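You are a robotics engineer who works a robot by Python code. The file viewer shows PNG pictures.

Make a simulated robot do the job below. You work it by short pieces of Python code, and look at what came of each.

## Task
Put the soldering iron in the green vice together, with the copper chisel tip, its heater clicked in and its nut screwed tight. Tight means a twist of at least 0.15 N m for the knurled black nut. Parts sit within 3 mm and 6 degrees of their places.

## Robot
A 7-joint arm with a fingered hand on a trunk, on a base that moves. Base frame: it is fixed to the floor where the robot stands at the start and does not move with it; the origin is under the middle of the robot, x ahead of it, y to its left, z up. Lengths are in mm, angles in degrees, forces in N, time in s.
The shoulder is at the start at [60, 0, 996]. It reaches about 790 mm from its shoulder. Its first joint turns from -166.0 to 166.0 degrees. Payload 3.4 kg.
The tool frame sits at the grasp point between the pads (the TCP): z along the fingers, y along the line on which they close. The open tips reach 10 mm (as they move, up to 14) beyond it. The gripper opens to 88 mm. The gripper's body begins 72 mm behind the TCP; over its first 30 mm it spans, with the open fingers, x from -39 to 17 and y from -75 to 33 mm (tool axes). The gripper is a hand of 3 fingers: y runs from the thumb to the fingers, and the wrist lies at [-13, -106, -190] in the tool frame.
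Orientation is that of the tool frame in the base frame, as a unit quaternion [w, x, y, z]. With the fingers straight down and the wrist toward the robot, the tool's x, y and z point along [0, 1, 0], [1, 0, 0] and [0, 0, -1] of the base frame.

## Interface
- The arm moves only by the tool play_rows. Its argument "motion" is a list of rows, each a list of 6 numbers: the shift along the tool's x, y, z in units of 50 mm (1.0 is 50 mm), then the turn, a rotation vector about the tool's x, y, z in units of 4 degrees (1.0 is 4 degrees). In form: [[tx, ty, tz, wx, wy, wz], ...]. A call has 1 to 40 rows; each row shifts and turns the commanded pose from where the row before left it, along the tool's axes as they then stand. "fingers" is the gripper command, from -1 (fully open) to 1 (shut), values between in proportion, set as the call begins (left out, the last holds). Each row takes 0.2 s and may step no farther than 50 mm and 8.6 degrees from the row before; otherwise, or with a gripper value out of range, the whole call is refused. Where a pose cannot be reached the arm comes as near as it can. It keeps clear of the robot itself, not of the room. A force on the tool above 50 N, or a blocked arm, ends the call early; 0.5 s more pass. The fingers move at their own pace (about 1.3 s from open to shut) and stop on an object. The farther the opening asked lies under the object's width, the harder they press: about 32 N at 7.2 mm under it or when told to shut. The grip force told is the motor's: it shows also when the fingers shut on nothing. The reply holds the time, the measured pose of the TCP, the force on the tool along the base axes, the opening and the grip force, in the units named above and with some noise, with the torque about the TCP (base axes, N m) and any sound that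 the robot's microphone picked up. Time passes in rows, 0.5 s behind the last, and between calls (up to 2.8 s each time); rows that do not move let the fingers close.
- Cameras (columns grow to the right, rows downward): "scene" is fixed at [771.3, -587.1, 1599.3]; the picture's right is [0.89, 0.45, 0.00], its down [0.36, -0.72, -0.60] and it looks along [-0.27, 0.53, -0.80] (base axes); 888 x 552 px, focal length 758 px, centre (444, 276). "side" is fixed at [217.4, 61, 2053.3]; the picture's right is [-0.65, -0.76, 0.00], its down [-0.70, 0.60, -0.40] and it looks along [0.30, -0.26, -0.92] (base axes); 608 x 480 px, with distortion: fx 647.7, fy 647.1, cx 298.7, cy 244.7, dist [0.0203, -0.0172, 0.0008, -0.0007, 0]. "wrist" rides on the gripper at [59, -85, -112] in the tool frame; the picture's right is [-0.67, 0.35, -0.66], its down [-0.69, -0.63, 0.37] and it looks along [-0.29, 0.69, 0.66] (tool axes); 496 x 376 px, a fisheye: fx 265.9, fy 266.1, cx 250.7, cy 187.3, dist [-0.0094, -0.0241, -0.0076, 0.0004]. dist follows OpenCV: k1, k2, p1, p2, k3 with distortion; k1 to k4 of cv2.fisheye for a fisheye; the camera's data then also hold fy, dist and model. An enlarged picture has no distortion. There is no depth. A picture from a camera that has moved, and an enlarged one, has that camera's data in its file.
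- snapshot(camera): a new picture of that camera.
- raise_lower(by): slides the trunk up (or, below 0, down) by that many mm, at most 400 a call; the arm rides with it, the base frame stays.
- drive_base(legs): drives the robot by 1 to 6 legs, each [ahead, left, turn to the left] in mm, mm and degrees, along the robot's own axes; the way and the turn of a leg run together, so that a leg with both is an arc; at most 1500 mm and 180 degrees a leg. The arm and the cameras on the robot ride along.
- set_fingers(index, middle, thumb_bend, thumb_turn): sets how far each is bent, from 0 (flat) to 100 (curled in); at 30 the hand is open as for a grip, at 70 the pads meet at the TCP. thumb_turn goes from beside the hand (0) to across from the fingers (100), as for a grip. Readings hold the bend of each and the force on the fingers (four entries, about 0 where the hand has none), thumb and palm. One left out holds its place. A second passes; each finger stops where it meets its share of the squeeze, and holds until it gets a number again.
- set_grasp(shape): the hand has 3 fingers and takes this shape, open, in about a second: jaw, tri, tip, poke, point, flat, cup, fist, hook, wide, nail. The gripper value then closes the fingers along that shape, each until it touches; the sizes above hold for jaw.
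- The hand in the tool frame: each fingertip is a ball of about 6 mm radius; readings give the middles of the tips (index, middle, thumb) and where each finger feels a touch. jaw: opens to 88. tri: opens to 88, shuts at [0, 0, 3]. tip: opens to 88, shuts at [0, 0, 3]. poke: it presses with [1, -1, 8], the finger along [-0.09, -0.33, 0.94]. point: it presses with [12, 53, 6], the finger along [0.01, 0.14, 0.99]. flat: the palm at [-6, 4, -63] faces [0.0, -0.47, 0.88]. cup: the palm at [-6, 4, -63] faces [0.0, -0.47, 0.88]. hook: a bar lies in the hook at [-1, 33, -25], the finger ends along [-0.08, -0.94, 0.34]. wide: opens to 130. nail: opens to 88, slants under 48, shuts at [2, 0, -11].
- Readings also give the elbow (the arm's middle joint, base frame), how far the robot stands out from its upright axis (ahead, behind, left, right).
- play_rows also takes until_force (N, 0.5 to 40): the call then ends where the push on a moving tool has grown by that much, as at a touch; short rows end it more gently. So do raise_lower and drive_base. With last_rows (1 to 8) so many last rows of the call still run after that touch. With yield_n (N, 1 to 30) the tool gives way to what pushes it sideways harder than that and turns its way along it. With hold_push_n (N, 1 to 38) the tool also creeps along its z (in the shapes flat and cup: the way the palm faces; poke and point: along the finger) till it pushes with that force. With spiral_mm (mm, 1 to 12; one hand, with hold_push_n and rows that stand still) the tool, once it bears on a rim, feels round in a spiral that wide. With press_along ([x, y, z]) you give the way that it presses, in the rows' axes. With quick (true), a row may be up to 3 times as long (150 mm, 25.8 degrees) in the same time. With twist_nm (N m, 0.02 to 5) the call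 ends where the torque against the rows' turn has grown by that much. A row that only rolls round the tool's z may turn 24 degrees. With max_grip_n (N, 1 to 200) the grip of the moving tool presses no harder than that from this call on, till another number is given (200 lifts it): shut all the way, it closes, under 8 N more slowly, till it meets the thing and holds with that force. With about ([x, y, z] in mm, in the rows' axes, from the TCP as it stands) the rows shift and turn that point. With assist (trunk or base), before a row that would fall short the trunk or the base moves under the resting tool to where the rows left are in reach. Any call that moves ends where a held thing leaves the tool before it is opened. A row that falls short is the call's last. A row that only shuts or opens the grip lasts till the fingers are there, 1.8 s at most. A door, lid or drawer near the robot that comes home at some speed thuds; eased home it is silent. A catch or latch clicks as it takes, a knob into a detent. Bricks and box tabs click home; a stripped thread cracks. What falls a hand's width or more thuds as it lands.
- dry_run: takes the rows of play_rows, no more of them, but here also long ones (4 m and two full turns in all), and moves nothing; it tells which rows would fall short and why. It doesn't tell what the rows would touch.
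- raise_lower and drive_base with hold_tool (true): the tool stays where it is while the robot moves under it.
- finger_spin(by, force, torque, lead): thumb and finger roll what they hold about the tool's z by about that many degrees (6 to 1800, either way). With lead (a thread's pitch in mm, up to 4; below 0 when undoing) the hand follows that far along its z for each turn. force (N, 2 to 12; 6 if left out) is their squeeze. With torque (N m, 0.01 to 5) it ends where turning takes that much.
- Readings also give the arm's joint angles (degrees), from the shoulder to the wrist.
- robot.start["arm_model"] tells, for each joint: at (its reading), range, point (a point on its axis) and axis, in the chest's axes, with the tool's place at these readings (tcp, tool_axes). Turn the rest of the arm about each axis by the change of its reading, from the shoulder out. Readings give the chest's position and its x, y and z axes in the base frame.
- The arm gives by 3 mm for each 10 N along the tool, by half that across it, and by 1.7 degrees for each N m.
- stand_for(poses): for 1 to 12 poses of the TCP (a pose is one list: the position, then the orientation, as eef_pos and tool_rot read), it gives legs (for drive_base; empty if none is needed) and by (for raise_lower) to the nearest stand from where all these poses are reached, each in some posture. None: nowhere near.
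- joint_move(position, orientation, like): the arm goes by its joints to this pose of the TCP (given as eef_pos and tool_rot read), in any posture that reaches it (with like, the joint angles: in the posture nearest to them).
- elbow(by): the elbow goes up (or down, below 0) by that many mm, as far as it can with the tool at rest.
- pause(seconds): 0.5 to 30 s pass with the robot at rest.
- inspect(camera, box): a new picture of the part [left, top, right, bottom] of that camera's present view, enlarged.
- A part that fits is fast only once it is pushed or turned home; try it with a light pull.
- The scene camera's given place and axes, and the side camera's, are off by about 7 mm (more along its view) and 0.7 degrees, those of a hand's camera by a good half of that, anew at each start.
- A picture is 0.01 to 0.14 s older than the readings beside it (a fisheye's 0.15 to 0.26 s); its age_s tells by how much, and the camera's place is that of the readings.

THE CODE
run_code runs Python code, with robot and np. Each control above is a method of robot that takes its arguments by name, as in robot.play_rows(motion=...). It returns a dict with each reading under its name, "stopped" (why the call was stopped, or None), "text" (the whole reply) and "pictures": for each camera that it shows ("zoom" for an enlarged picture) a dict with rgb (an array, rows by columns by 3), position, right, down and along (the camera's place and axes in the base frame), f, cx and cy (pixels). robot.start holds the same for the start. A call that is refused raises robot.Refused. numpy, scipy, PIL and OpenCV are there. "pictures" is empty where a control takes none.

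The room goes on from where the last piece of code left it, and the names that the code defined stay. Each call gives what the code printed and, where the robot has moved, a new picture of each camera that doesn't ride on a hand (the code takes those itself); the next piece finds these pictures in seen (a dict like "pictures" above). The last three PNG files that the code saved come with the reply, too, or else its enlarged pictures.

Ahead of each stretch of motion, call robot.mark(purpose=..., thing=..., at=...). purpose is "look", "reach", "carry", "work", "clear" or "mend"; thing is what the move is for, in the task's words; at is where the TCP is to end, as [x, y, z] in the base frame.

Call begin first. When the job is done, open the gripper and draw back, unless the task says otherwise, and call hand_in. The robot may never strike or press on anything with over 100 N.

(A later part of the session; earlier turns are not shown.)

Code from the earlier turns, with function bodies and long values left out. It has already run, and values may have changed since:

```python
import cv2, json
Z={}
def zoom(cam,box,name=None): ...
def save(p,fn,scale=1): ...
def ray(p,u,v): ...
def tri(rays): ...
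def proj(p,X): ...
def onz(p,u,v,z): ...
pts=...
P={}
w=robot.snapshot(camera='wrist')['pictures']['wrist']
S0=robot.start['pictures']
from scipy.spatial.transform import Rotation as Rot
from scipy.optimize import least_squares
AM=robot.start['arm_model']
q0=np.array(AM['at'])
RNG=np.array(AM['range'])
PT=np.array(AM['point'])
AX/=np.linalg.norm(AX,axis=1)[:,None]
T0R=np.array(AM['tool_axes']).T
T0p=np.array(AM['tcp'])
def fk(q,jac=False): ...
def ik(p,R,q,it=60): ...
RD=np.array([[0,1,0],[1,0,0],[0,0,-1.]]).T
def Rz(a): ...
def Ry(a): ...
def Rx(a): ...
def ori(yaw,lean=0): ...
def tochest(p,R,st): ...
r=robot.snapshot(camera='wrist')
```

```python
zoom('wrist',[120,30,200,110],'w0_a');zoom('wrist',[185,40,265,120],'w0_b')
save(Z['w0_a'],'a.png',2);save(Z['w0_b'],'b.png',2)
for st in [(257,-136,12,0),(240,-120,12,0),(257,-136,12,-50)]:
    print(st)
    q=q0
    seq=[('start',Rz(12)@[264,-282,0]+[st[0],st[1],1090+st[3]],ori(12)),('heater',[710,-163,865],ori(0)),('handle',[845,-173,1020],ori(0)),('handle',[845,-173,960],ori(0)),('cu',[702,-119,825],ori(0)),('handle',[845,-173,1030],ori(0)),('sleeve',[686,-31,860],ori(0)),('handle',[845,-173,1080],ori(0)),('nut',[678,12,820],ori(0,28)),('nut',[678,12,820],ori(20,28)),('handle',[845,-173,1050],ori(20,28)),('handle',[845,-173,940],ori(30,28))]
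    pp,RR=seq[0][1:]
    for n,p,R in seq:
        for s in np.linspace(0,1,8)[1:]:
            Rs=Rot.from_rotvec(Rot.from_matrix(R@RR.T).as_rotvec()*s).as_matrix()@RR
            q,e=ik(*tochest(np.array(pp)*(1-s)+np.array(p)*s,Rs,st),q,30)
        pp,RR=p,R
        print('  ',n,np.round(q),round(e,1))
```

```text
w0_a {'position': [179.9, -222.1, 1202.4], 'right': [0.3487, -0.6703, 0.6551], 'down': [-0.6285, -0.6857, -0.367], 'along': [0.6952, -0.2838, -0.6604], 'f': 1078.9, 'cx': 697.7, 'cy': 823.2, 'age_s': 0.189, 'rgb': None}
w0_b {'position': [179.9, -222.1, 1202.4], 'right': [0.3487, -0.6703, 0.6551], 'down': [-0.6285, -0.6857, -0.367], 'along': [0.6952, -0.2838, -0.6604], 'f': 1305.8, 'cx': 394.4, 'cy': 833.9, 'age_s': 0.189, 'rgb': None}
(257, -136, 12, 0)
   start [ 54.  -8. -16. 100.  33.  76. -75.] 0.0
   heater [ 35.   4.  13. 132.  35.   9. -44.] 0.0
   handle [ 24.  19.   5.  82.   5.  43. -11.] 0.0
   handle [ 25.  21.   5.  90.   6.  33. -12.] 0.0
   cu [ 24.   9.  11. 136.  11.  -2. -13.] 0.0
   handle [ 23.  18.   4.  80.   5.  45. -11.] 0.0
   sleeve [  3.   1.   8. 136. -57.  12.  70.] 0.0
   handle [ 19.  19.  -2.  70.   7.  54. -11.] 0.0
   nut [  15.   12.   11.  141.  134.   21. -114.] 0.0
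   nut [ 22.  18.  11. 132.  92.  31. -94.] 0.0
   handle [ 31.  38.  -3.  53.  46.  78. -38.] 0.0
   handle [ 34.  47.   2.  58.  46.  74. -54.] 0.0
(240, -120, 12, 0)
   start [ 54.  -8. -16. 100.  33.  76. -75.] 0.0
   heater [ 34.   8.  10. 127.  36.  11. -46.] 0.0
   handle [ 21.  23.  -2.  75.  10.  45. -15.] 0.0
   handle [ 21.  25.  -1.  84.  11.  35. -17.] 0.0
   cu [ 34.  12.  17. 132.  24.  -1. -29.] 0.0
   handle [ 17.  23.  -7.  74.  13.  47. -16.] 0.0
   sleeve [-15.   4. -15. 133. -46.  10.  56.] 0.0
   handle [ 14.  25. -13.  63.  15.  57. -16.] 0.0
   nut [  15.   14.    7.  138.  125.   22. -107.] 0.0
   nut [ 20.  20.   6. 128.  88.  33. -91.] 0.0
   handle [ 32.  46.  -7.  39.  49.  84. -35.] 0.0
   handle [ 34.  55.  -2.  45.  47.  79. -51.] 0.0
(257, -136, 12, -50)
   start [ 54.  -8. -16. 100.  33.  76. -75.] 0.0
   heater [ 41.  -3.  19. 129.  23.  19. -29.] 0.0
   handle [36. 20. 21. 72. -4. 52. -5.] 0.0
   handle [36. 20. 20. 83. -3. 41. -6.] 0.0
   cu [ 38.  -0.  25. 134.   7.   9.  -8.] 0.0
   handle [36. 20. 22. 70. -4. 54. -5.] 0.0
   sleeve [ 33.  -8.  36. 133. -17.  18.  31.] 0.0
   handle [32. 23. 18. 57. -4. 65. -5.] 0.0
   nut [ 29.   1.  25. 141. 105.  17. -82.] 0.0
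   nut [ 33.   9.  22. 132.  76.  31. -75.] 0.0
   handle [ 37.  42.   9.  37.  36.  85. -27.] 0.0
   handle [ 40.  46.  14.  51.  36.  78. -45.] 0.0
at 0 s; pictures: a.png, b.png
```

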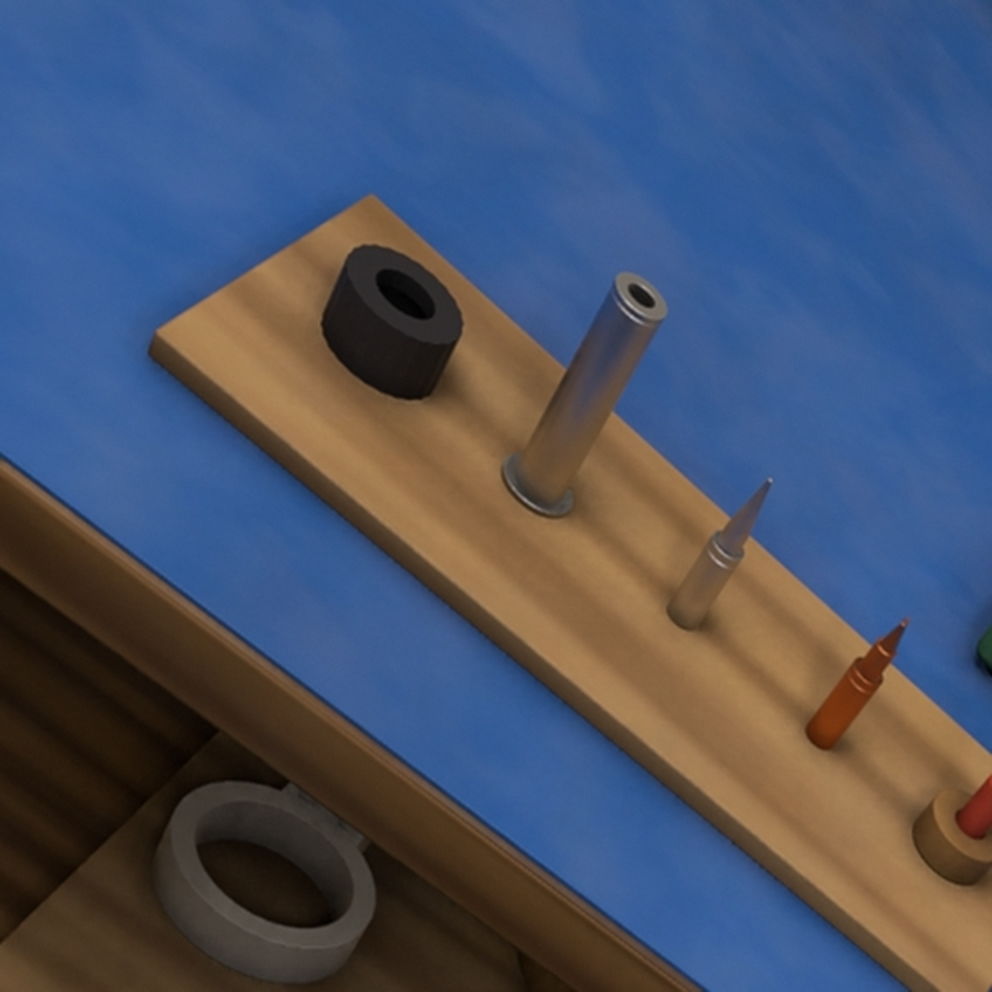

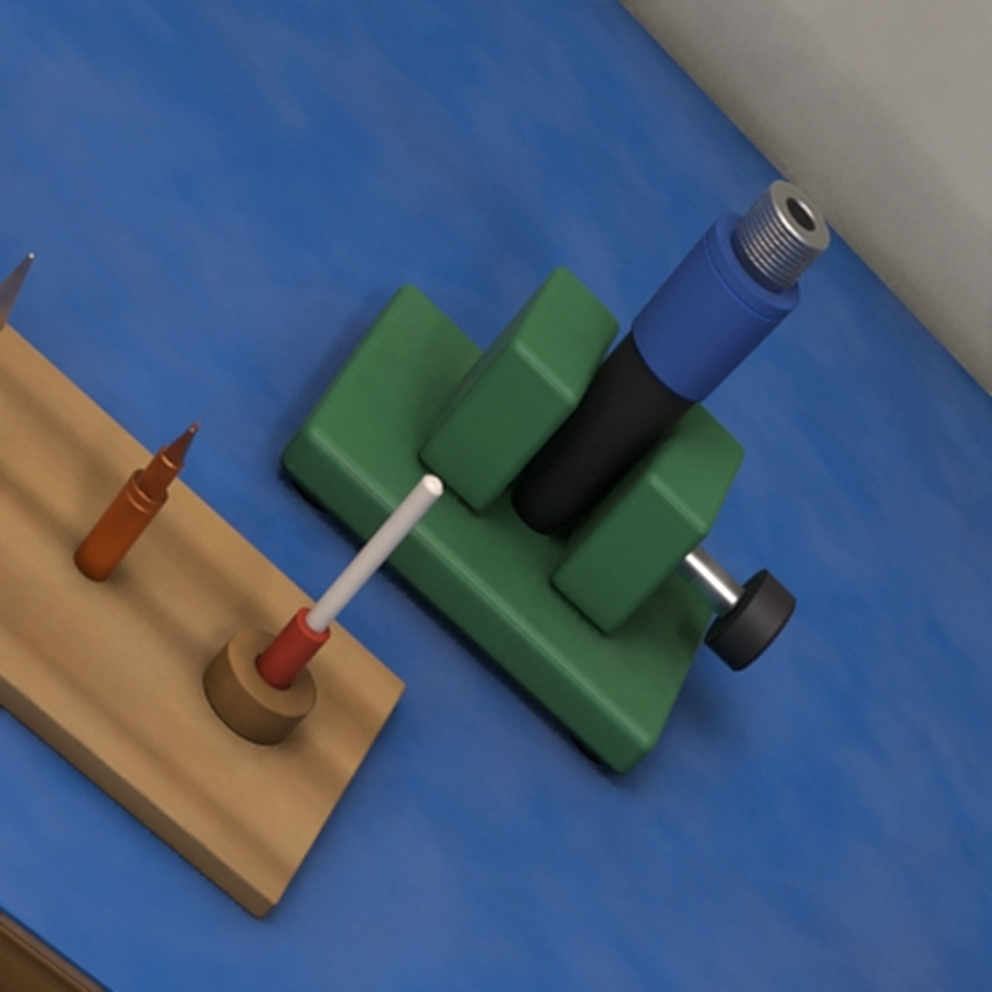

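```python
def simpath(seq,st,q):
    pp,RR=seq[0][1:];out=[]
    for n,p,R in seq:
        for s in np.linspace(0,1,8)[1:]:
            Rs=Rot.from_rotvec(Rot.from_matrix(R@RR.T).as_rotvec()*s).as_matrix()@RR
            q,e=ik(*tochest(np.array(pp)*(1-s)+np.array(p)*s,Rs,st),q,30)
        pp,RR=p,R
        out.append((n,np.round(q).astype(int).tolist(),round(e,1)))
    return out
for st in [(250,-170,12,0),(250,-170,12,-60),(250,-110,12,0)]:
  for yw in (-25,12,35):
    seq=[('start',Rz(12)@[264,-282,0]+[st[0],st[1],1090+st[3]],ori(12)),('heater',[710,-163,865],ori(yw)),('handle',[845,-173,1020],ori(yw)),('cu',[702,-119,825],ori(yw)),('handle',[845,-173,1030],ori(yw)),('sleeve',[686,-31,860],ori(yw)),('handle',[845,-173,1080],ori(yw)),('nut',[678,12,820],ori(25,28)),('handle',[845,-173,1050],ori(25,28))]
    print(st,yw,[(n,q[4],q[5],e) for n,q,e in simpath(seq,st,q0)[1:]])
```

```text
(250, -170, 12, 0) -25 [('heater', -21, 13, np.float64(0.0)), ('handle', 24, 49, np.float64(0.0)), ('cu', 34, 10, np.float64(0.0)), ('handle', 36, 54, np.float64(0.0)), ('sleeve', 41, 29, np.float64(0.0)), ('handle', 37, 63, np.float64(0.0)), ('nut', 104, 57, np.float64(0.0)), ('handle', 106, 105, np.float64(126.9))]
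(250, -170, 12, 0) 12 [('heater', 49, 14, np.float64(0.0)), ('handle', 14, 46, np.float64(0.0)), ('cu', 51, 0, np.float64(0.0)), ('handle', 17, 48, np.float64(0.0)), ('sleeve', -28, 7, np.float64(0.0)), ('handle', 16, 57, np.float64(0.0)), ('nut', 87, 28, np.float64(0.0)), ('handle', 43, 79, np.float64(0.0))]
(250, -170, 12, 0) 35 [('heater', 55, 32, np.float64(0.0)), ('handle', 29, 59, np.float64(0.0)), ('cu', 67, 21, np.float64(0.0)), ('handle', 28, 61, np.float64(0.0)), ('sleeve', 54, 16, np.float64(0.0)), ('handle', 26, 70, np.float64(0.0)), ('nut', 86, 26, np.float64(0.0)), ('handle', 40, 79, np.float64(0.0))]
(250, -170, 12, -60) -25 [('heater', -18, 25, np.float64(0.0)), ('handle', -55, 70, np.float64(0.0)), ('cu', -60, 32, np.float64(0.0)), ('handle', -53, 70, np.float64(0.0)), ('sleeve', -52, 46, np.float64(0.0)), ('handle', -53, 80, np.float64(0.0)), ('nut', -22, 16, np.float64(0.0)), ('handle', -25, 93, np.float64(0.2))]
(250, -170, 12, -60) 12 [('heater', 31, 24, np.float64(0.0)), ('handle', 5, 56, np.float64(0.0)), ('cu', 29, 13, np.float64(0.0)), ('handle', 4, 58, np.float64(0.0)), ('sleeve', -5, 19, np.float64(0.0)), ('handle', 2, 70, np.float64(0.0)), ('nut', 68, 29, np.float64(0.0)), ('handle', 28, 93, np.float64(0.2))]
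(250, -170, 12, -60) 35 [('heater', 44, 40, np.float64(0.0)), ('handle', 24, 69, np.float64(0.0)), ('cu', 50, 29, np.float64(0.0)), ('handle', 22, 71, np.float64(0.0)), ('sleeve', 37, 26, np.float64(0.0)), ('handle', 19, 86, np.float64(0.0)), ('nut', 71, 31, np.float64(0.0)), ('handle', 35, 94, np.float64(0.2))]
(250, -110, 12, 0) -25 [('heater', -61, 17, np.float64(0.1)), ('handle', -42, 52, np.float64(0.0)), ('cu', -87, 21, np.float64(0.0)), ('handle', -39, 53, np.float64(0.0)), ('sleeve', -66, 32, np.float64(0.0)), ('handle', -35, 61, np.float64(0.0)), ('nut', 9, 13, np.float64(0.0)), ('handle', -1, 85, np.float64(0.0))]
(250, -110, 12, 0) 12 [('heater', 55, 21, np.float64(0.0)), ('handle', 22, 50, np.float64(0.0)), ('cu', 78, 10, np.float64(0.0)), ('handle', 20, 51, np.float64(0.0)), ('sleeve', 28, 6, np.float64(0.0)), ('handle', 19, 60, np.float64(0.0)), ('nut', 77, 34, np.float64(0.0)), ('handle', 41, 88, np.float64(0.0))]
(250, -110, 12, 0) 35 [('heater', 54, 39, np.float64(0.0)), ('handle', 33, 65, np.float64(0.0)), ('cu', 63, 29, np.float64(0.0)), ('handle', 31, 67, np.float64(0.0)), ('sleeve', 59, 23, np.float64(0.0)), ('handle', 29, 76, np.float64(0.0)), ('nut', 78, 34, np.float64(0.0)), ('handle', 41, 88, np.float64(0.0))]
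at 0 s; pictures: none, as the robot has not moved
```

```python
LAST={}
def Rq(q): return Rot.from_quat(np.roll(q,-1)).as_matrix()
def show(r,keys=('t','stopped','eef_pos','ft_force','wrist_torque','finger_gap','gripper_force','fingertips','finger forces','joint angles')):
    global LAST
    LAST=r
    R=Rq(r['tool_rot'])
    print({k:r.get(k) for k in keys})
    print('  rot vs down (deg):',np.round(Rot.from_matrix(R@RD.T).as_euler('ZYX',degrees=True),2))
    for l in r['text'].split('\n'):
        if not any(l.startswith(k) for k in robot.start.keys()): print('  |',l)
robot.mark(purpose='reach',thing='heater',at=[567,-350,1090])
r=robot.drive_base(legs=[[250,-135,12]])
print(r['text']);LAST=r
```

```text
t: 2.2
eef_pos: [581.5, -328.9, 1089.4]
tool_rot: [0.001, 0.626, 0.78, 0.0]
ft_force: [0.2, 0.6, 0.1]
wrist_torque: [0.01, -0.01, -0.01]
finger_gap: 87.5
gripper_force: 0.1
shape: jaw
bend: [30.0, 30.0, 30.0, 97.0]
finger forces: [0.0, 0.0, 0.2, 0.0, 0.1, 0.0]
fingertips: [[5.1, 49.3, 2.1], [-8.7, 50.4, 3.0], [0.3, -50.4, 1.5]]
joint angles: [54.8, -7.9, -14.9, 100.0, 33.6, 75.9, -74.8]
elbow: [313.0, -99.7, 1256.4]
trunk travel left (down, up): [-469.0, 121.0]
robot x, y, heading: [260.7, -106.7, 12.4]
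stands out: [328.0, 273.0, 281.0, 338.0]
chest position: [262.7, -109.0, 995.0]
chest axes: [[0.9766, 0.215, 0.0006], [-0.215, 0.9766, -0.0001], [-0.0006, 0.0, 1.0]]
at 2 s; pictures: scene, side
```

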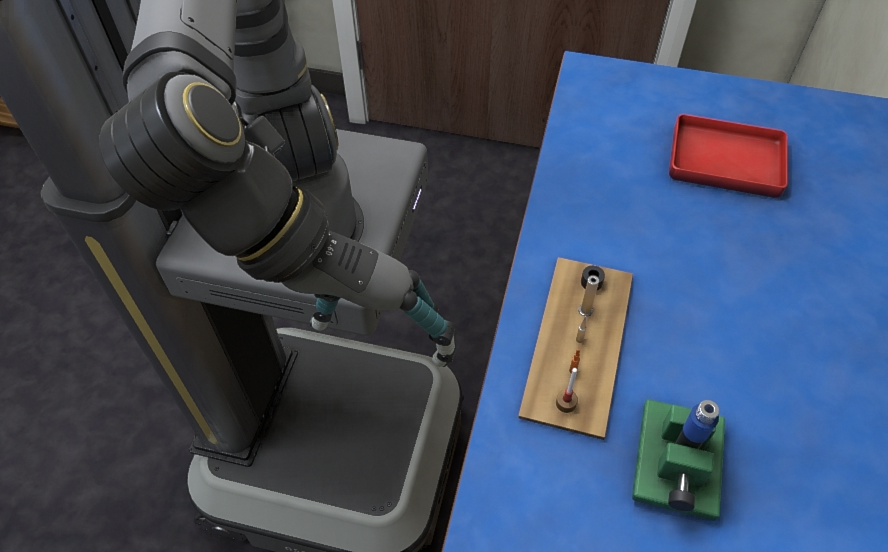

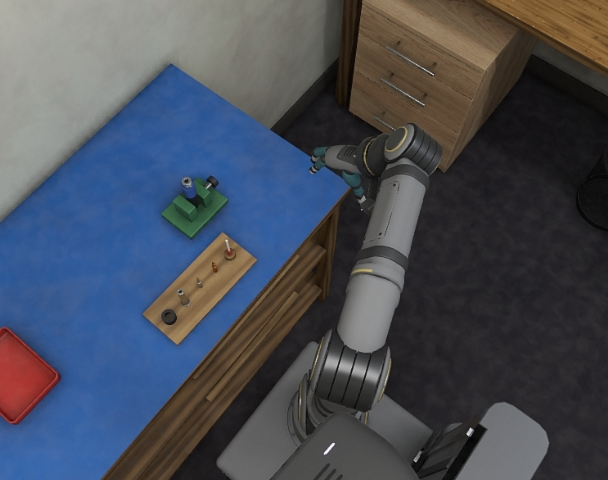

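```python
POSE={'0':(np.array(robot.start['eef_pos']),Rq(robot.start['tool_rot'])),'1':(np.array(LAST['eef_pos']),Rq(LAST['tool_rot']))}
import io,contextlib
def zoomq(cam,box,name):
    p=robot.inspect(camera=cam,box=[int(round(b)) for b in box])['pictures']['zoom'];Z[name]=p;return p
def zat(cam,X,half,name):
    full=robot.snapshot(camera=cam)['pictures'][cam]
    u,v=proj(full,X);H,W=full['rgb'].shape[:2]
    hx=half;hy=half if cam=='wrist' else half*H/W
    u=np.clip(u,hx,W-hx);v=np.clip(v,hy,H-hy)
    return zoomq(cam,[u-hx,v-hy,u+hx,v+hy],name)
w=robot.snapshot(camera='wrist')['pictures']['wrist'];Z['w1']=w
print(w['position'],POSE['1'][0]+POSE['1'][1]@[59,-85,-112])
save(w,'a.png',2)
zoomq('scene',[300,225,470,375],'sc_h1');save(Z['sc_h1'],'b.png',1.3)
zoomq('side',[295,130,396,215],'si_h1');save(Z['si_h1'],'c.png',1.6)
```

```text
[ 485.2 -289.6 1201.8] [ 485.56939578 -289.55825866 1201.20137102]
at 2 s; pictures: a.png, b.png, c.png
```

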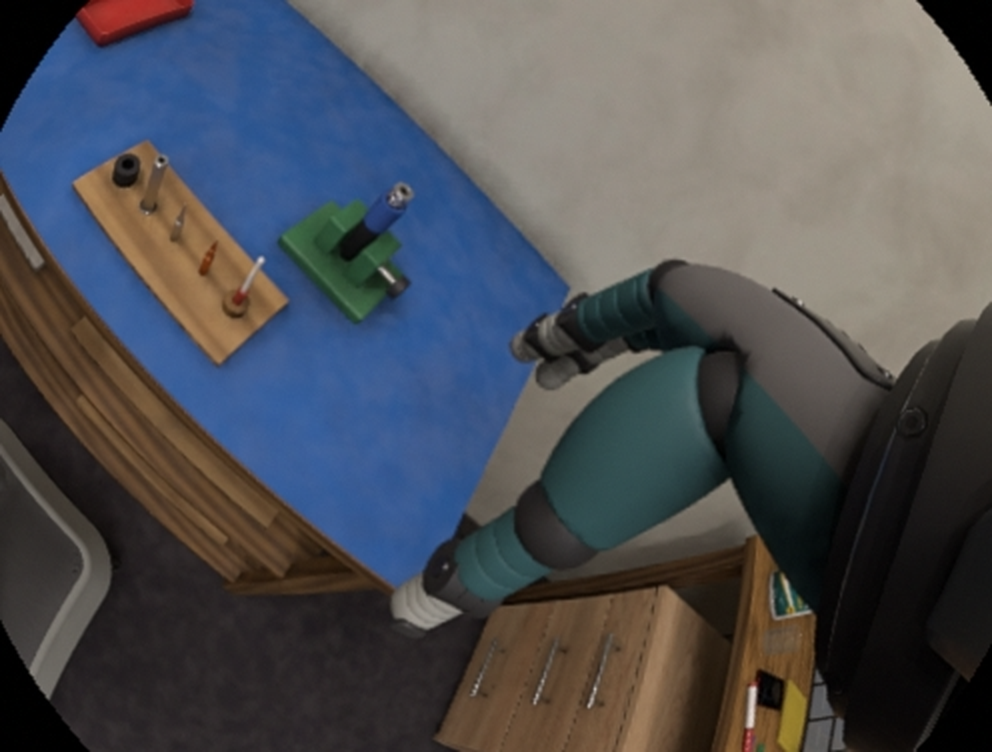

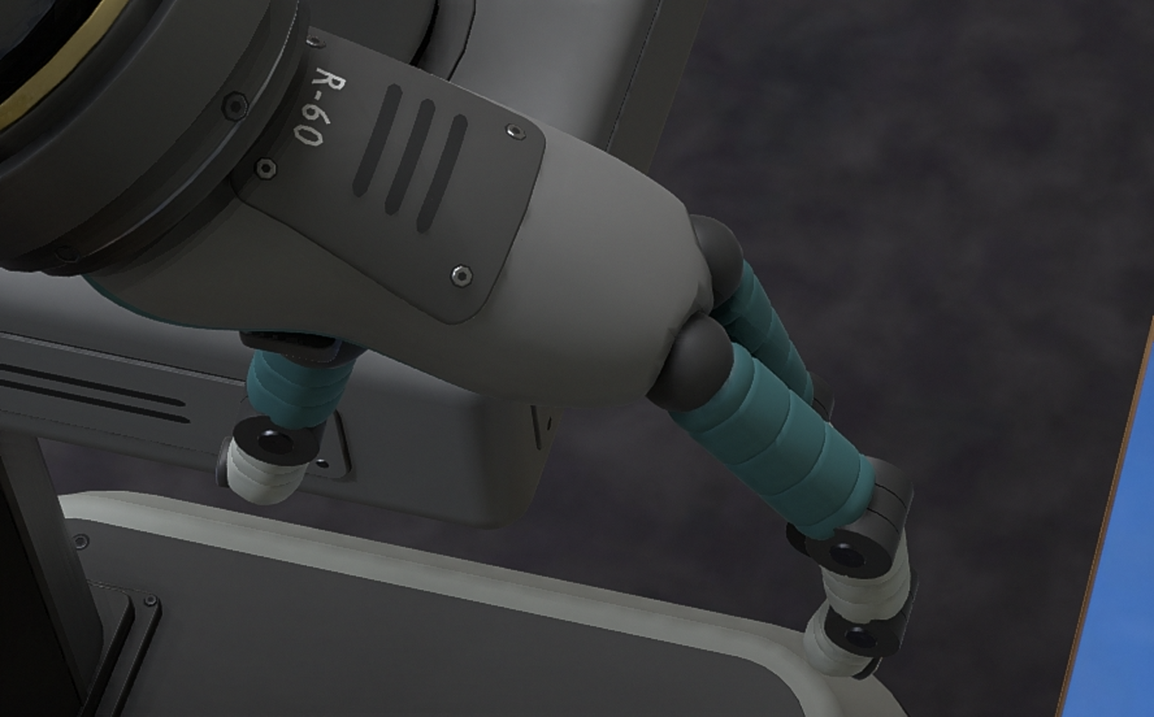

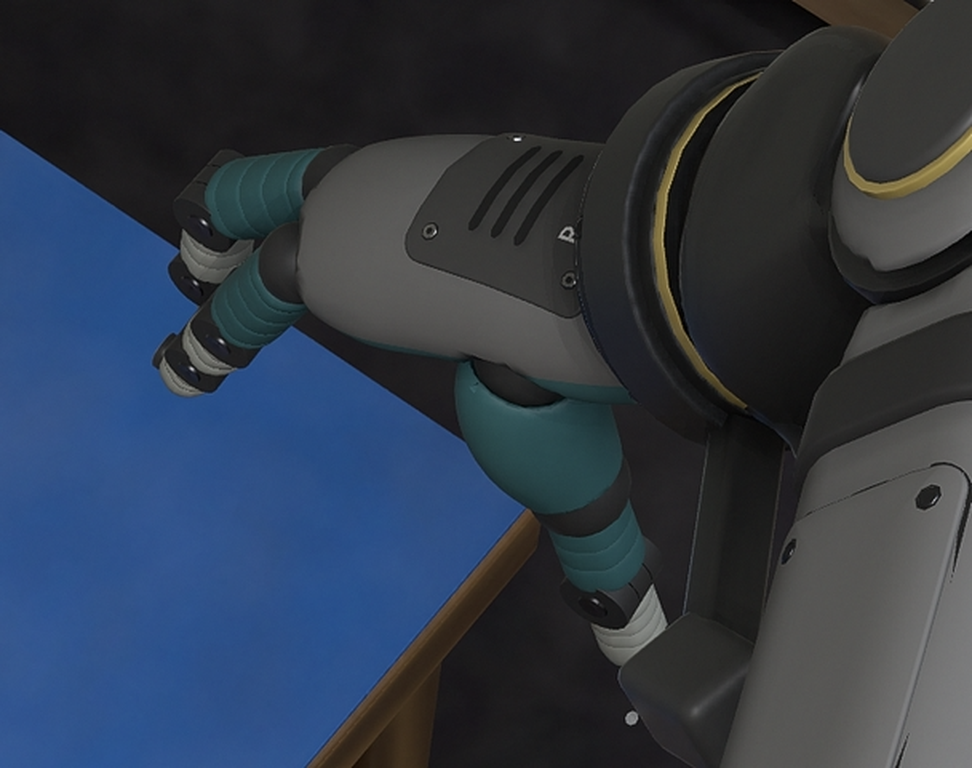

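```python
zoomq('wrist',[35,62,115,142],'w1_a');zoomq('wrist',[85,105,165,185],'w1_b');zoomq('wrist',[135,80,215,160],'w1_c')
save(Z['w1_a'],'a.png',2);save(Z['w1_b'],'b.png',2);save(Z['w1_c'],'c.png',2)
```

```text
at 2 s; pictures: a.png, b.png, c.png
```

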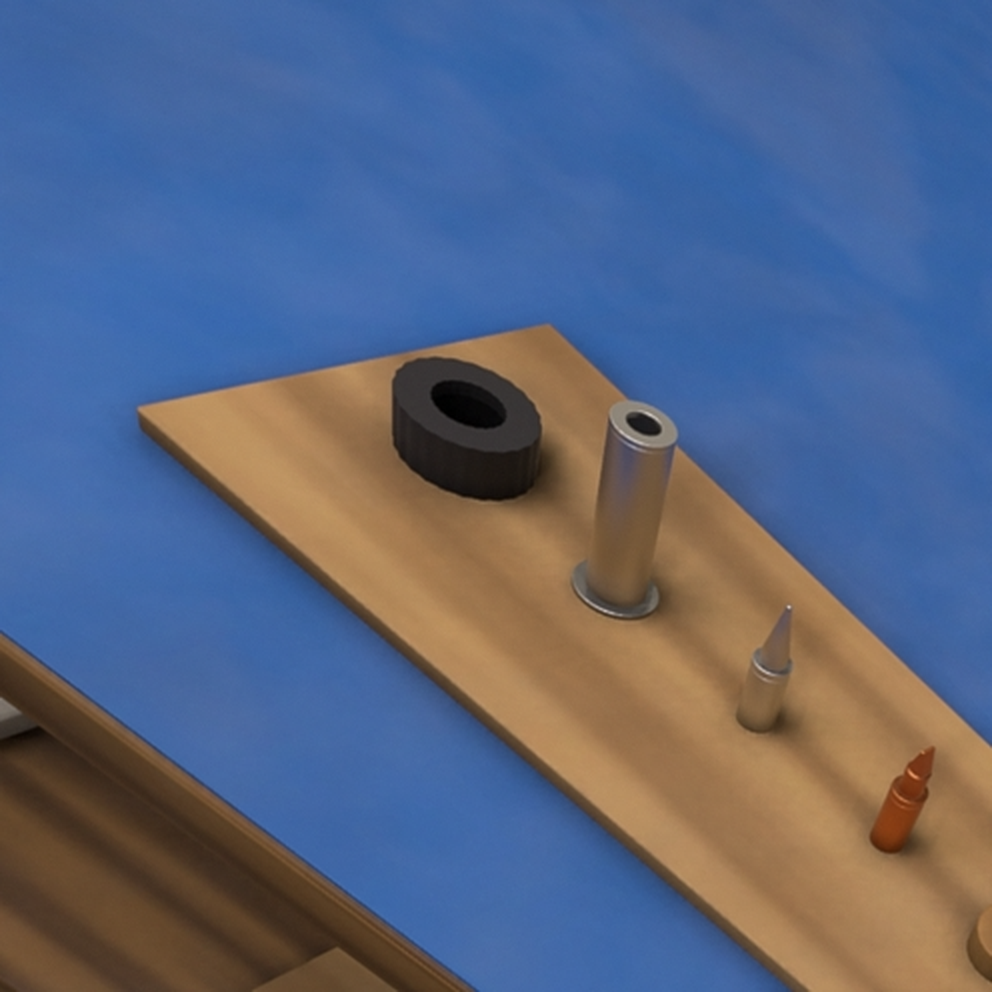

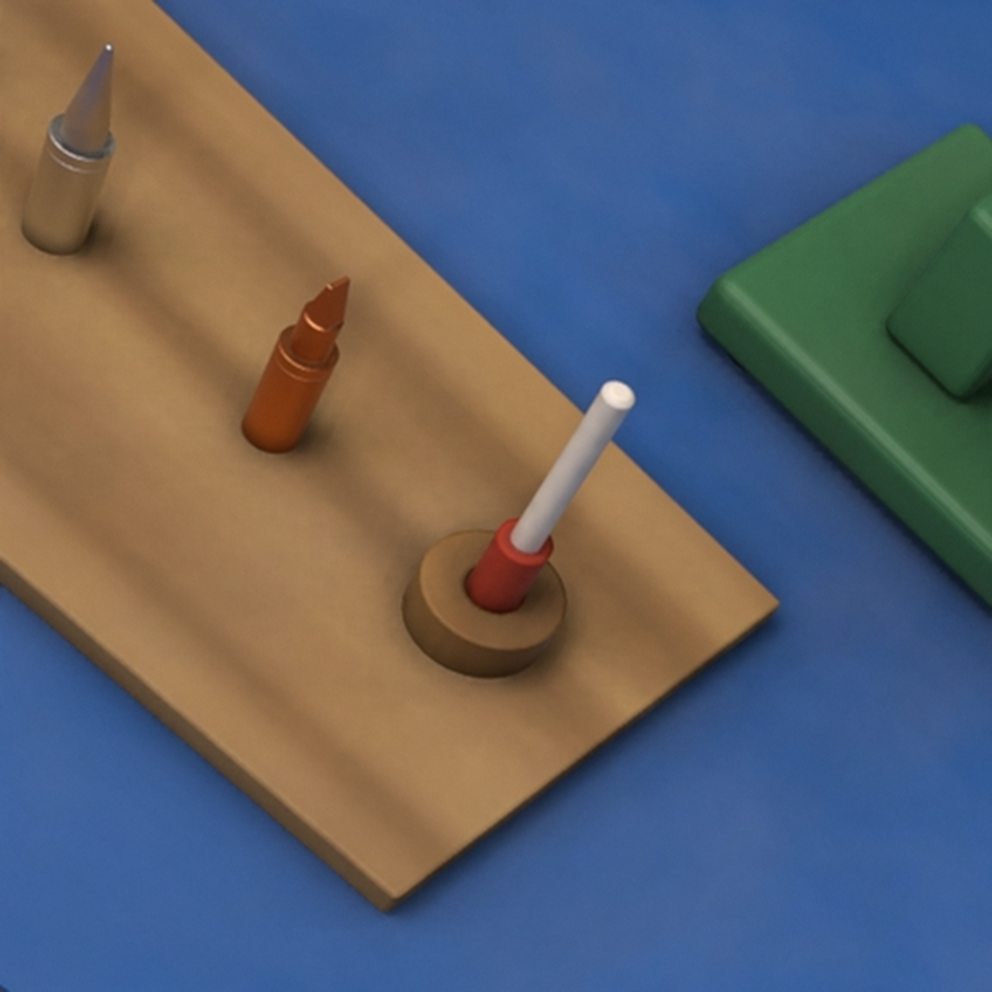

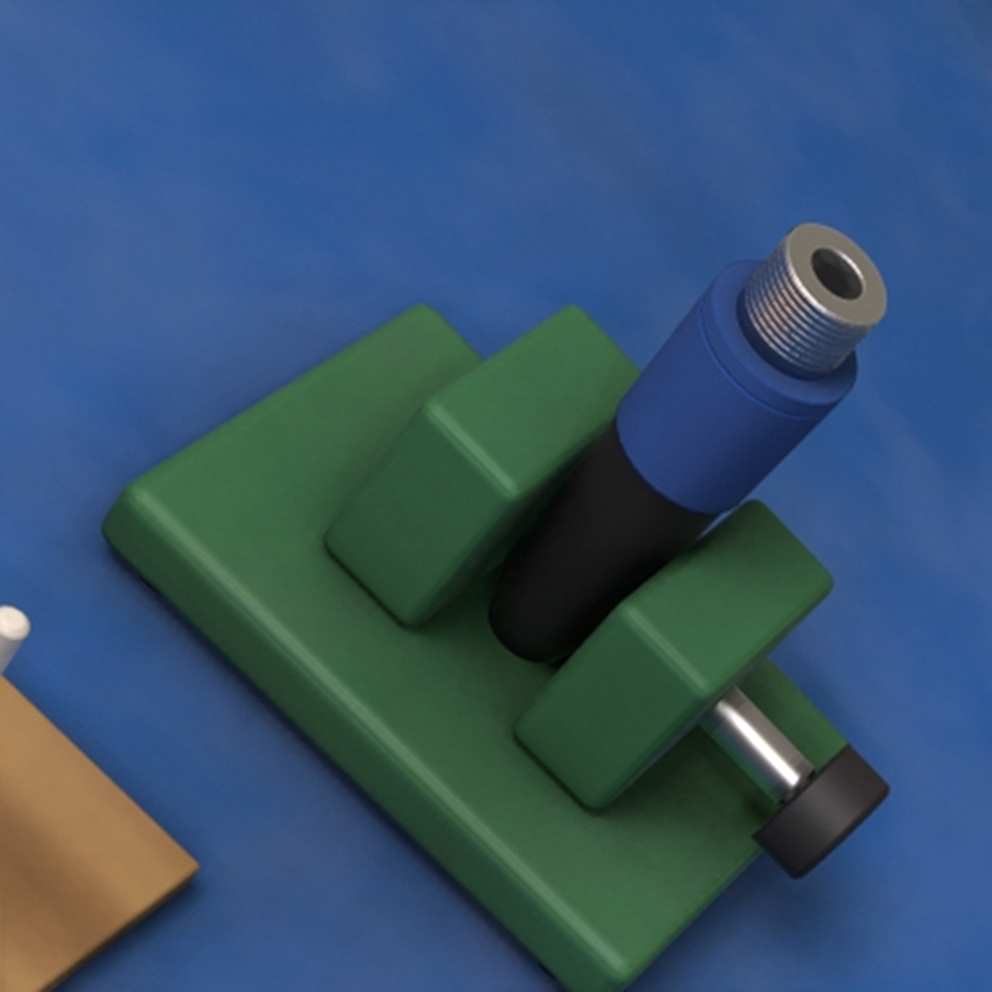

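```python
OBS=[] # (pic, pose id, landmark, u, v, sigma px)
def add(pic,pose,scale,sig=1.0,**kw):
    for k,(u,v) in kw.items(): OBS.append((pic,pose,k,u/scale,v/scale,sig))
for k,obs in pts.items():
    if k in('b2','cu_base'):continue
    for n,u,v in obs: OBS.append((n,'0',k,u,v,1.2))
add('si_a','0',1,1.2,b4=(346,72))
add('w0_a','0',2,1.0,nut_top=(405,294),sleeve_top=(641,296),st_top=(770,480),cu_top=(905,621),b1=(372,194),b2=(156,332),flange=(538,482))
add('w0_b','0',2,1.0,st_top=(31,255),cu_top=(195,425),heater_top=(433,485),handle_top=(800,214),b4=(405,686),b3=(265,907),red_top=(317,625))
add('w1_a','1',2,1.0,nut_top=(468,404),sleeve_top=(643,423),st_top=(789,606),cu_top=(928,748),b1=(549,324),b2=(138,408),flange=(615,587))
add('w1_b','1',2,1.0,st_top=(109,46),cu_top=(338,281),heater_top=(618,394),red_top=(527,541),holder_top=(494,590),b4=(779,603),b3=(395,898),cu_shoulder=(310,349))
add('w1_c','1',2,1.0,handle_top=(837,273),b4=(199,868))
add('sc_b','0',1,2,b2=(229,-2));add('si_b','0',1,2,b2=(285,481))
# hand landmarks (tool frame)
add('sc_h0','0',1,1.0,T_s1=(174,165),T_s2=(114,218),T_s3=(21,148),T_s4=(83,105))
add('sc_h1','1',1.3,1.0,T_s1=(515,131),T_s2=(461,276),T_s3=(266,169),T_s4=(315,42))
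add('si_h0','0',1.5,1.0,T_s1=(354,238),T_s2=(418,184),T_s4=(442,303))
add('si_h1','1',1.6,1.0,T_s1=(430,231),T_s2=(516,138),T_s4=(569,280))
FIX={'F_i':[5.1,49.3,2.1],'F_m':[-8.7,50.4,3.0],'F_t':[0.3,-50.4,1.5]}
add('w0_f','0',2,5,F_m=(338,698),F_i=(220,566));add('w0_t','0',2,8,F_t=(396,512))
add('sc_h1','1',1.3,4,F_m=(838,643),F_t=(265,467));add('si_h1','1',1.6,4,F_i=(185,370))
VERT=[('heater_top','red_top',0.5),('red_top','holder_top',0.3),('cu_top','cu_shoulder',0.1),('sleeve_top','flange',0.1)]
LEV=[('b1','b2'),('b2','b3'),('b3','b4')]
LM={k:v.copy() for k,v in P.items() if k!='cu_base'};LM['b4']=np.array([763,-185,802.])
for k in('T_s1','T_s2','T_s3','T_s4'):LM[k]=np.array([0,-30,-110.])
CAL={'sc':np.zeros(6),'si':np.zeros(6),'w':np.zeros(6)};DP={}
def camkey(n): return 'sc' if n.startswith('sc') else 'si' if n.startswith('si') else 'w'
def corr(n,pose=None,cal=None,dp=None):
    p=Z[n];cal=CAL if cal is None else cal;d=cal[camkey(n)]
    C=np.array([p['right'],p['down'],p['along']]).T;U,_,Vt=np.linalg.svd(C);C=U@Vt
    pos=p['position']+C@d[:3];C=C@Rot.from_rotvec(np.radians(d[3:])).as_matrix()
    if camkey(n)=='w' and dp is not None:
        Rd=Rot.from_rotvec(np.radians(dp[3:])).as_matrix();t=POSE[pose][0]
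        pos=t+dp[:3]+Rd@(pos-t);C=Rd@C
    q=dict(p);q.update(position=pos,right=C[:,0],down=C[:,1],along=C[:,2]);return q
def solve(verbose=True):
    global CAL,DP
    lk=sorted({o[2] for o in OBS if o[2] not in FIX});pk=sorted({o[1] for o in OBS})
    x0=np.concatenate([CAL['sc'],CAL['si'],CAL['w']]+[DP.get(k,np.zeros(6)) for k in pk]+[LM[k] for k in lk])
    def un(x):
        cal={'sc':x[:6],'si':x[6:12],'w':x[12:18]};dp={k:x[18+6*i:24+6*i] for i,k in enumerate(pk)};o=18+6*len(pk)
        return cal,dp,{k:x[o+3*i:o+3+3*i] for i,k in enumerate(lk)}
    def f(x):
        cal,dp,lm=un(x);res=[];cache={}
        for n,po,k,u,v,s in OBS:
            if (n,po) not in cache:cache[n,po]=corr(n,po,cal,dp[po])
            X=FIX[k] if k in FIX else lm[k]
            if k[:2] in('T_','F_'):
                X=POSE[po][0]+dp[po][:3]+Rot.from_rotvec(np.radians(dp[po][3:])).apply(POSE[po][1]@np.array(X))
            res.append((proj(cache[n,po],X)-[u,v])/s)
        for a,b,s in VERT:res.append((lm[a]-lm[b])[:2]/s)
        for a,b in LEV:res.append([(lm[a]-lm[b])[2]/0.1])
        for c,s in(('sc',1),('si',1),('w',.6)):res.append(cal[c]/(s*np.array([5,5,9,.5,.5,.5])))
        for k in pk:res.append(dp[k]/np.array([.3,.3,.3,.06,.06,.06]))
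        return np.concatenate(res)
    s=least_squares(f,x0,loss='soft_l1',f_scale=2)
    CAL,DP,lm=un(s.x);LM.update(lm)
    sd=np.sqrt(np.diag(np.linalg.inv(s.jac.T@s.jac)));c2,_,l2=un(sd)
    rr=f(s.x)
    if verbose:
        print('rms',np.sqrt(np.mean(rr[:2*len(OBS)]**2)))
        for c in CAL:print(c,np.round(CAL[c],2),np.round(c2[c],2))
        for k in pk:print('pose',k,np.round(DP[k],2))
        for k in lk:print(k,np.round(LM[k],1),np.round(l2[k],1))
        for i,o in enumerate(OBS):
            if np.abs(rr[2*i:2*i+2]).max()>2.5:print('  out',o[:3],np.round(rr[2*i:2*i+2],1))
solve()
```

```text
rms 0.5277095392752272
sc [-2.01  2.24 10.83 -0.43 -0.24  0.72] [1.28 1.48 1.61 0.12 0.1  0.08]
si [-2.59 -0.63  2.35 -0.04 -0.08 -0.75] [2.24 2.52 1.87 0.12 0.12 0.09]
w [-1.72  2.28 -5.01 -0.72  0.46  0.35] [0.6  0.74 1.05 0.14 0.12 0.11]
pose 0 [-0.05 -0.14 -0.04 -0.09  0.05 -0.04]
pose 1 [ 0.05  0.14  0.05  0.1  -0.04  0.01]
T_s1 [  4.6   0.6 -97. ] [0.6 0.6 1. ]
T_s2 [-20.2   0.2 -95.7] [0.6 0.6 1. ]
T_s3 [ -20.4  -25.5 -112.3] [0.7 0.7 1.1]
T_s4 [   4.3  -27.3 -109.4] [0.6 0.7 1. ]
b1 [721.6  50.7 787.2] [1.2 1.1 1.4]
b2 [624.2  33.2 787.2] [1.  1.  1.4]
b3 [ 666.2 -202.3  787.2] [0.9 0.8 1.4]
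b4 [ 764.1 -184.7  787.2] [1.2 0.9 1.4]
cu_shoulder [ 702.2 -120.   816. ] [1.  0.8 1.4]
cu_top [ 702.1 -119.9  836.4] [1.  0.8 1.3]
flange [686.2 -31.4 789.5] [1.  0.9 1.5]
handle_top [ 846.9 -172.8  911. ] [1.1 0.8 1.2]
heater_top [ 710.  -164.1  867.2] [0.9 0.8 1.2]
holder_top [ 709.9 -164.3  799.9] [1.  0.8 1.4]
nut_top [678.1  12.8 807.2] [1.1 1.  1.5]
red_top [ 709.9 -164.3  818.8] [1.  0.8 1.3]
sleeve_top [686.2 -31.4 853.7] [1.  0.9 1.3]
st_top [694.1 -75.7 840.1] [1.  0.8 1.3]
  out ('w0_b', '0', 'b3') [4.  0.1]
at 2 s; pictures: none, as the robot has not moved
```

```python
from scipy.interpolate import CubicSpline, PchipInterpolator
def cur(): return np.array(LAST['eef_pos'],float),Rq(LAST['tool_rot'])
def rows_from(poses,p=None,R=None):
    if p is None:p,R=cur()
    rows=[]
    for p1,R1 in poses:
        rows.append(np.r_[R.T@(np.array(p1)-p)/50,np.degrees(Rot.from_matrix(R.T@R1).as_rotvec())/4].tolist());p,R=np.array(p1,float),R1
    return rows
def path(way,R1=None,vmax=38,wmax=6.5,n=None,rs=(0,1),blend=25,p0=None,R0=None):
    # polyline through way with rounded corners, eased speed; the turn runs over the share rs of the way
    if p0 is None:p0,R0=cur()
    R1=R0 if R1 is None else R1
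    W=[p0]+[np.array(w,float) for w in way];Q=[W[0]]
    for i in range(1,len(W)-1):
        a,b,c=W[i-1],W[i],W[i+1];la,lc=np.linalg.norm(a-b),np.linalg.norm(c-b)
        s=b+(a-b)/la*min(blend,la/2);e=b+(c-b)/lc*min(blend,lc/2)
        for t in np.linspace(0,1,12):Q.append((1-t)**2*s+2*t*(1-t)*b+t*t*e)
    Q.append(W[-1]);Q=np.array(Q);S=np.r_[0,np.cumsum(np.linalg.norm(np.diff(Q,axis=0),axis=1)+1e-9)]
    rv=Rot.from_matrix(R1@R0.T).as_rotvec();ang=np.degrees(np.linalg.norm(rv))
    if n is None:n=int(max(2,np.ceil(1.5*S[-1]/vmax),np.ceil(1.5*ang/wmax/(rs[1]-rs[0]))))
    out=[]
    for t in np.linspace(0,1,n+1)[1:]:
        s=3*t*t-2*t**3;g=np.clip((s-rs[0])/(rs[1]-rs[0]),0,1)
        out.append((np.array([np.interp(s*S[-1],S,Q[:,k]) for k in range(3)]),Rot.from_rotvec(rv*g).as_matrix()@R0))
    return out
def play(poses,still=0,**kw):
    rows=rows_from(poses)+[[0]*6]*still
    r=robot.play_rows(motion=rows,**kw);show(r);return r
def mark(purpose,thing,at): robot.mark(purpose=purpose,thing=thing,at=[float(round(x,1)) for x in at])
def gap(mm): return 1-2*mm/88
def keep(i): POSE[i]=cur()
YAW=25
tg=[710,-164.2,895]
mark('reach','heater',[710,-164.2,832])
r=robot.set_grasp(shape='tip');show(r)
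ps=path([[710,-164.2,940],tg],ori(YAW),blend=40)
print(robot.dry_run(motion=rows_from(ps))['text'])
r=play(ps,still=1,fingers=gap(30))
print(r['pictures'].keys())
```

```text
{'t': 3.1, 'stopped': None, 'eef_pos': [581.1, -328.9, 1089.4], 'ft_force': [-0.3, -0.5, 0.0], 'wrist_torque': [-0.02, -0.06, 0.01], 'finger_gap': 86.2, 'gripper_force': 0.1, 'fingertips': [[0.0, 47.6, 2.2], [-6.9, -3.2, -37.5], [0.3, -50.4, 1.5]], 'finger forces': [0.0, 0.0, 0.0, 0.0, 0.0, 0.1], 'joint angles': [54.8, -7.9, -14.9, 100.0, 33.6, 75.9, -74.8]}
  rot vs down (deg): [12.5  -0.07 -0.09]
every row is in reach
fingertips at the last pose, as now bent (base frame): [[755.0, -144.0, 894.0], [712.0, -172.0, 934.0], [666.0, -185.0, 895.0]]
{'t': 6.1, 'stopped': None, 'eef_pos': [712.4, -163.3, 896.4], 'ft_force': [0.1, -0.4, -1.2], 'wrist_torque': [-0.01, 0.02, 0.03], 'finger_gap': 28.1, 'gripper_force': 0.0, 'fingertips': [[0.2, 19.7, 2.7], [-6.9, -2.9, -40.4], [-0.6, -22.8, 2.6]], 'finger forces': [0.1, 0.0, 0.0, 0.0, 0.0, 0.1], 'joint angles': [37.6, 5.7, 2.8, 122.5, 49.0, 35.5, -84.1]}
  rot vs down (deg): [24.75  0.03  0.25]
  | joints allow a turn about the tool's z of: [20.0, -170.0]
dict_keys([])
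at 6 s; pictures: scene, side
```

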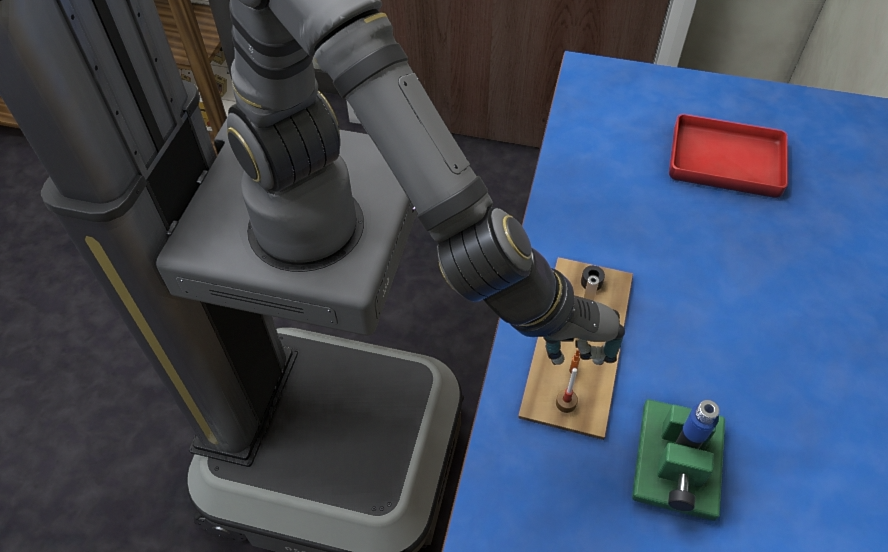

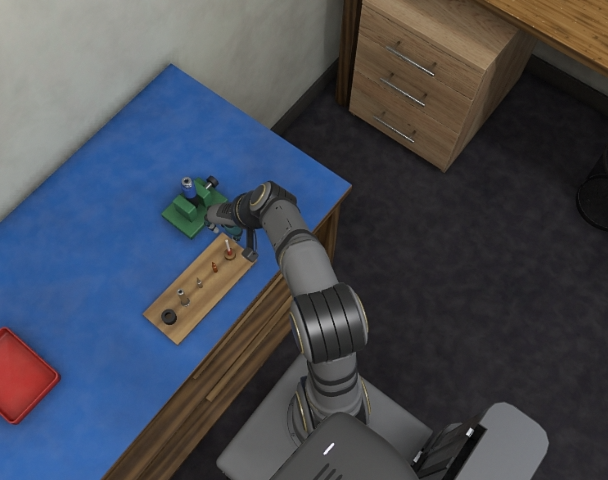

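```python
keep('2');print(LAST['text'])
w=robot.snapshot(camera='wrist')['pictures']['wrist'];Z['w2']=w;save(w,'a.png',2)
zoomq('scene',[510,295,658,387],'sc_h2');save(Z['sc_h2'],'b.png',1.3)
zoomq('side',[180,185,281,265],'si_h2');save(Z['si_h2'],'c.png',1.6)
```

```text
t: 6.1
eef_pos: [712.4, -163.3, 896.4]
tool_rot: [-0.002, 0.539, 0.842, 0.001]
ft_force: [0.1, -0.4, -1.2]
wrist_torque: [-0.01, 0.02, 0.03]
finger_gap: 28.1
gripper_force: 0.0
shape: tip
bend: [57.0, 93.0, 57.0, 100.0]
finger forces: [0.1, 0.0, 0.0, 0.0, 0.0, 0.1]
fingertips: [[0.2, 19.7, 2.7], [-6.9, -2.9, -40.4], [-0.6, -22.8, 2.6]]
joint angles: [37.6, 5.7, 2.8, 122.5, 49.0, 35.5, -84.1]
elbow: [378.7, -119.6, 1252.5]
joints allow a turn about the tool's z of: [20.0, -170.0]
trunk travel left (down, up): [-469.0, 121.0]
robot x, y, heading: [260.5, -106.7, 12.4]
stands out: [467.0, 272.0, 281.0, 266.0]
chest position: [262.7, -108.8, 995.0]
chest axes: [[0.9766, 0.2149, 0.0004], [-0.2149, 0.9766, -0.0003], [-0.0005, 0.0002, 1.0]]
at 6 s; pictures: a.png, b.png, c.png
```

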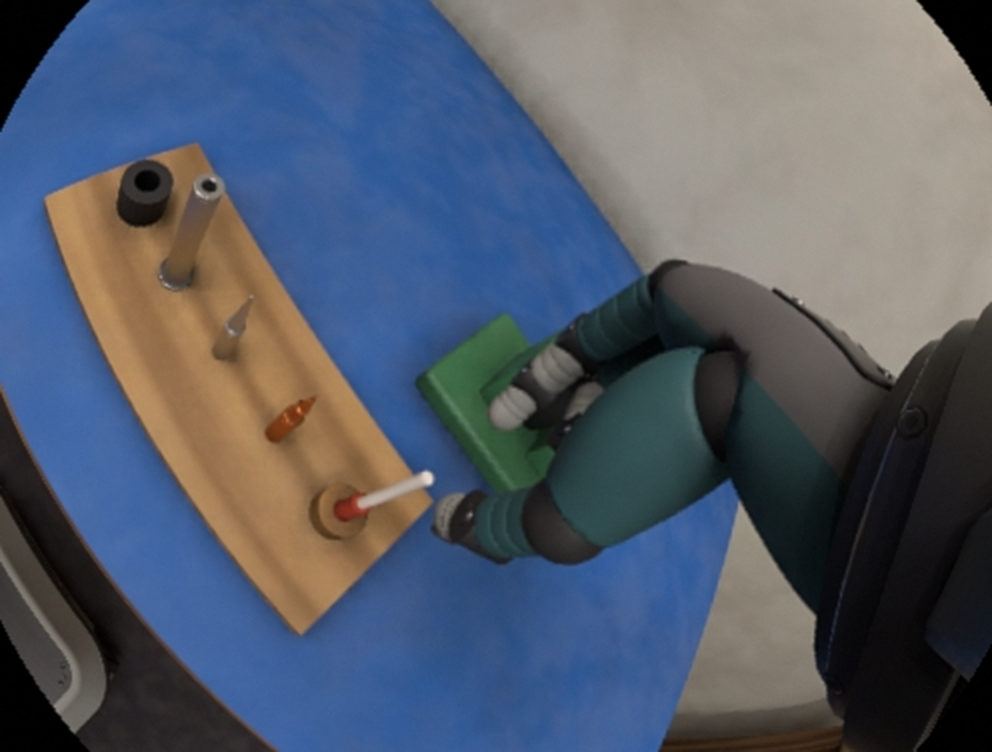

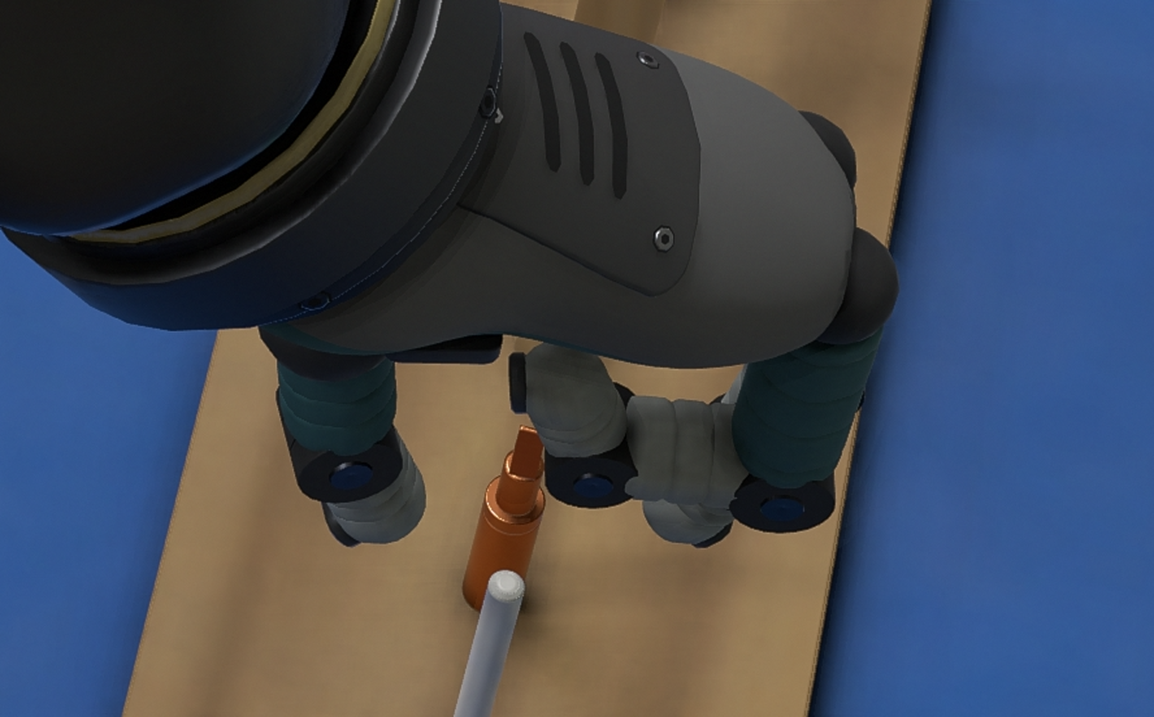

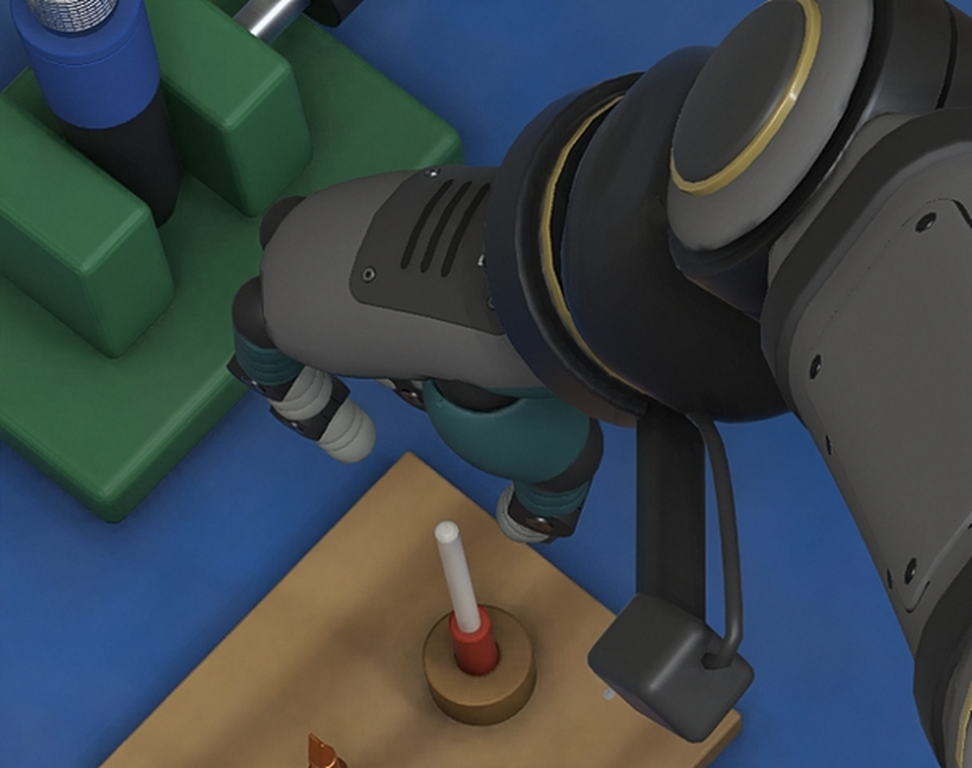

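```python
zoomq('wrist',[150,180,280,290],'w2_a');zoomq('wrist',[15,60,140,190],'w2_b');zoomq('wrist',[195,185,275,275],'w2_c')
save(Z['w2_a'],'a.png',2);save(Z['w2_b'],'b.png',2);save(Z['w2_c'],'c.png',2)
```

```text
at 6 s; pictures: a.png, b.png, c.png
```

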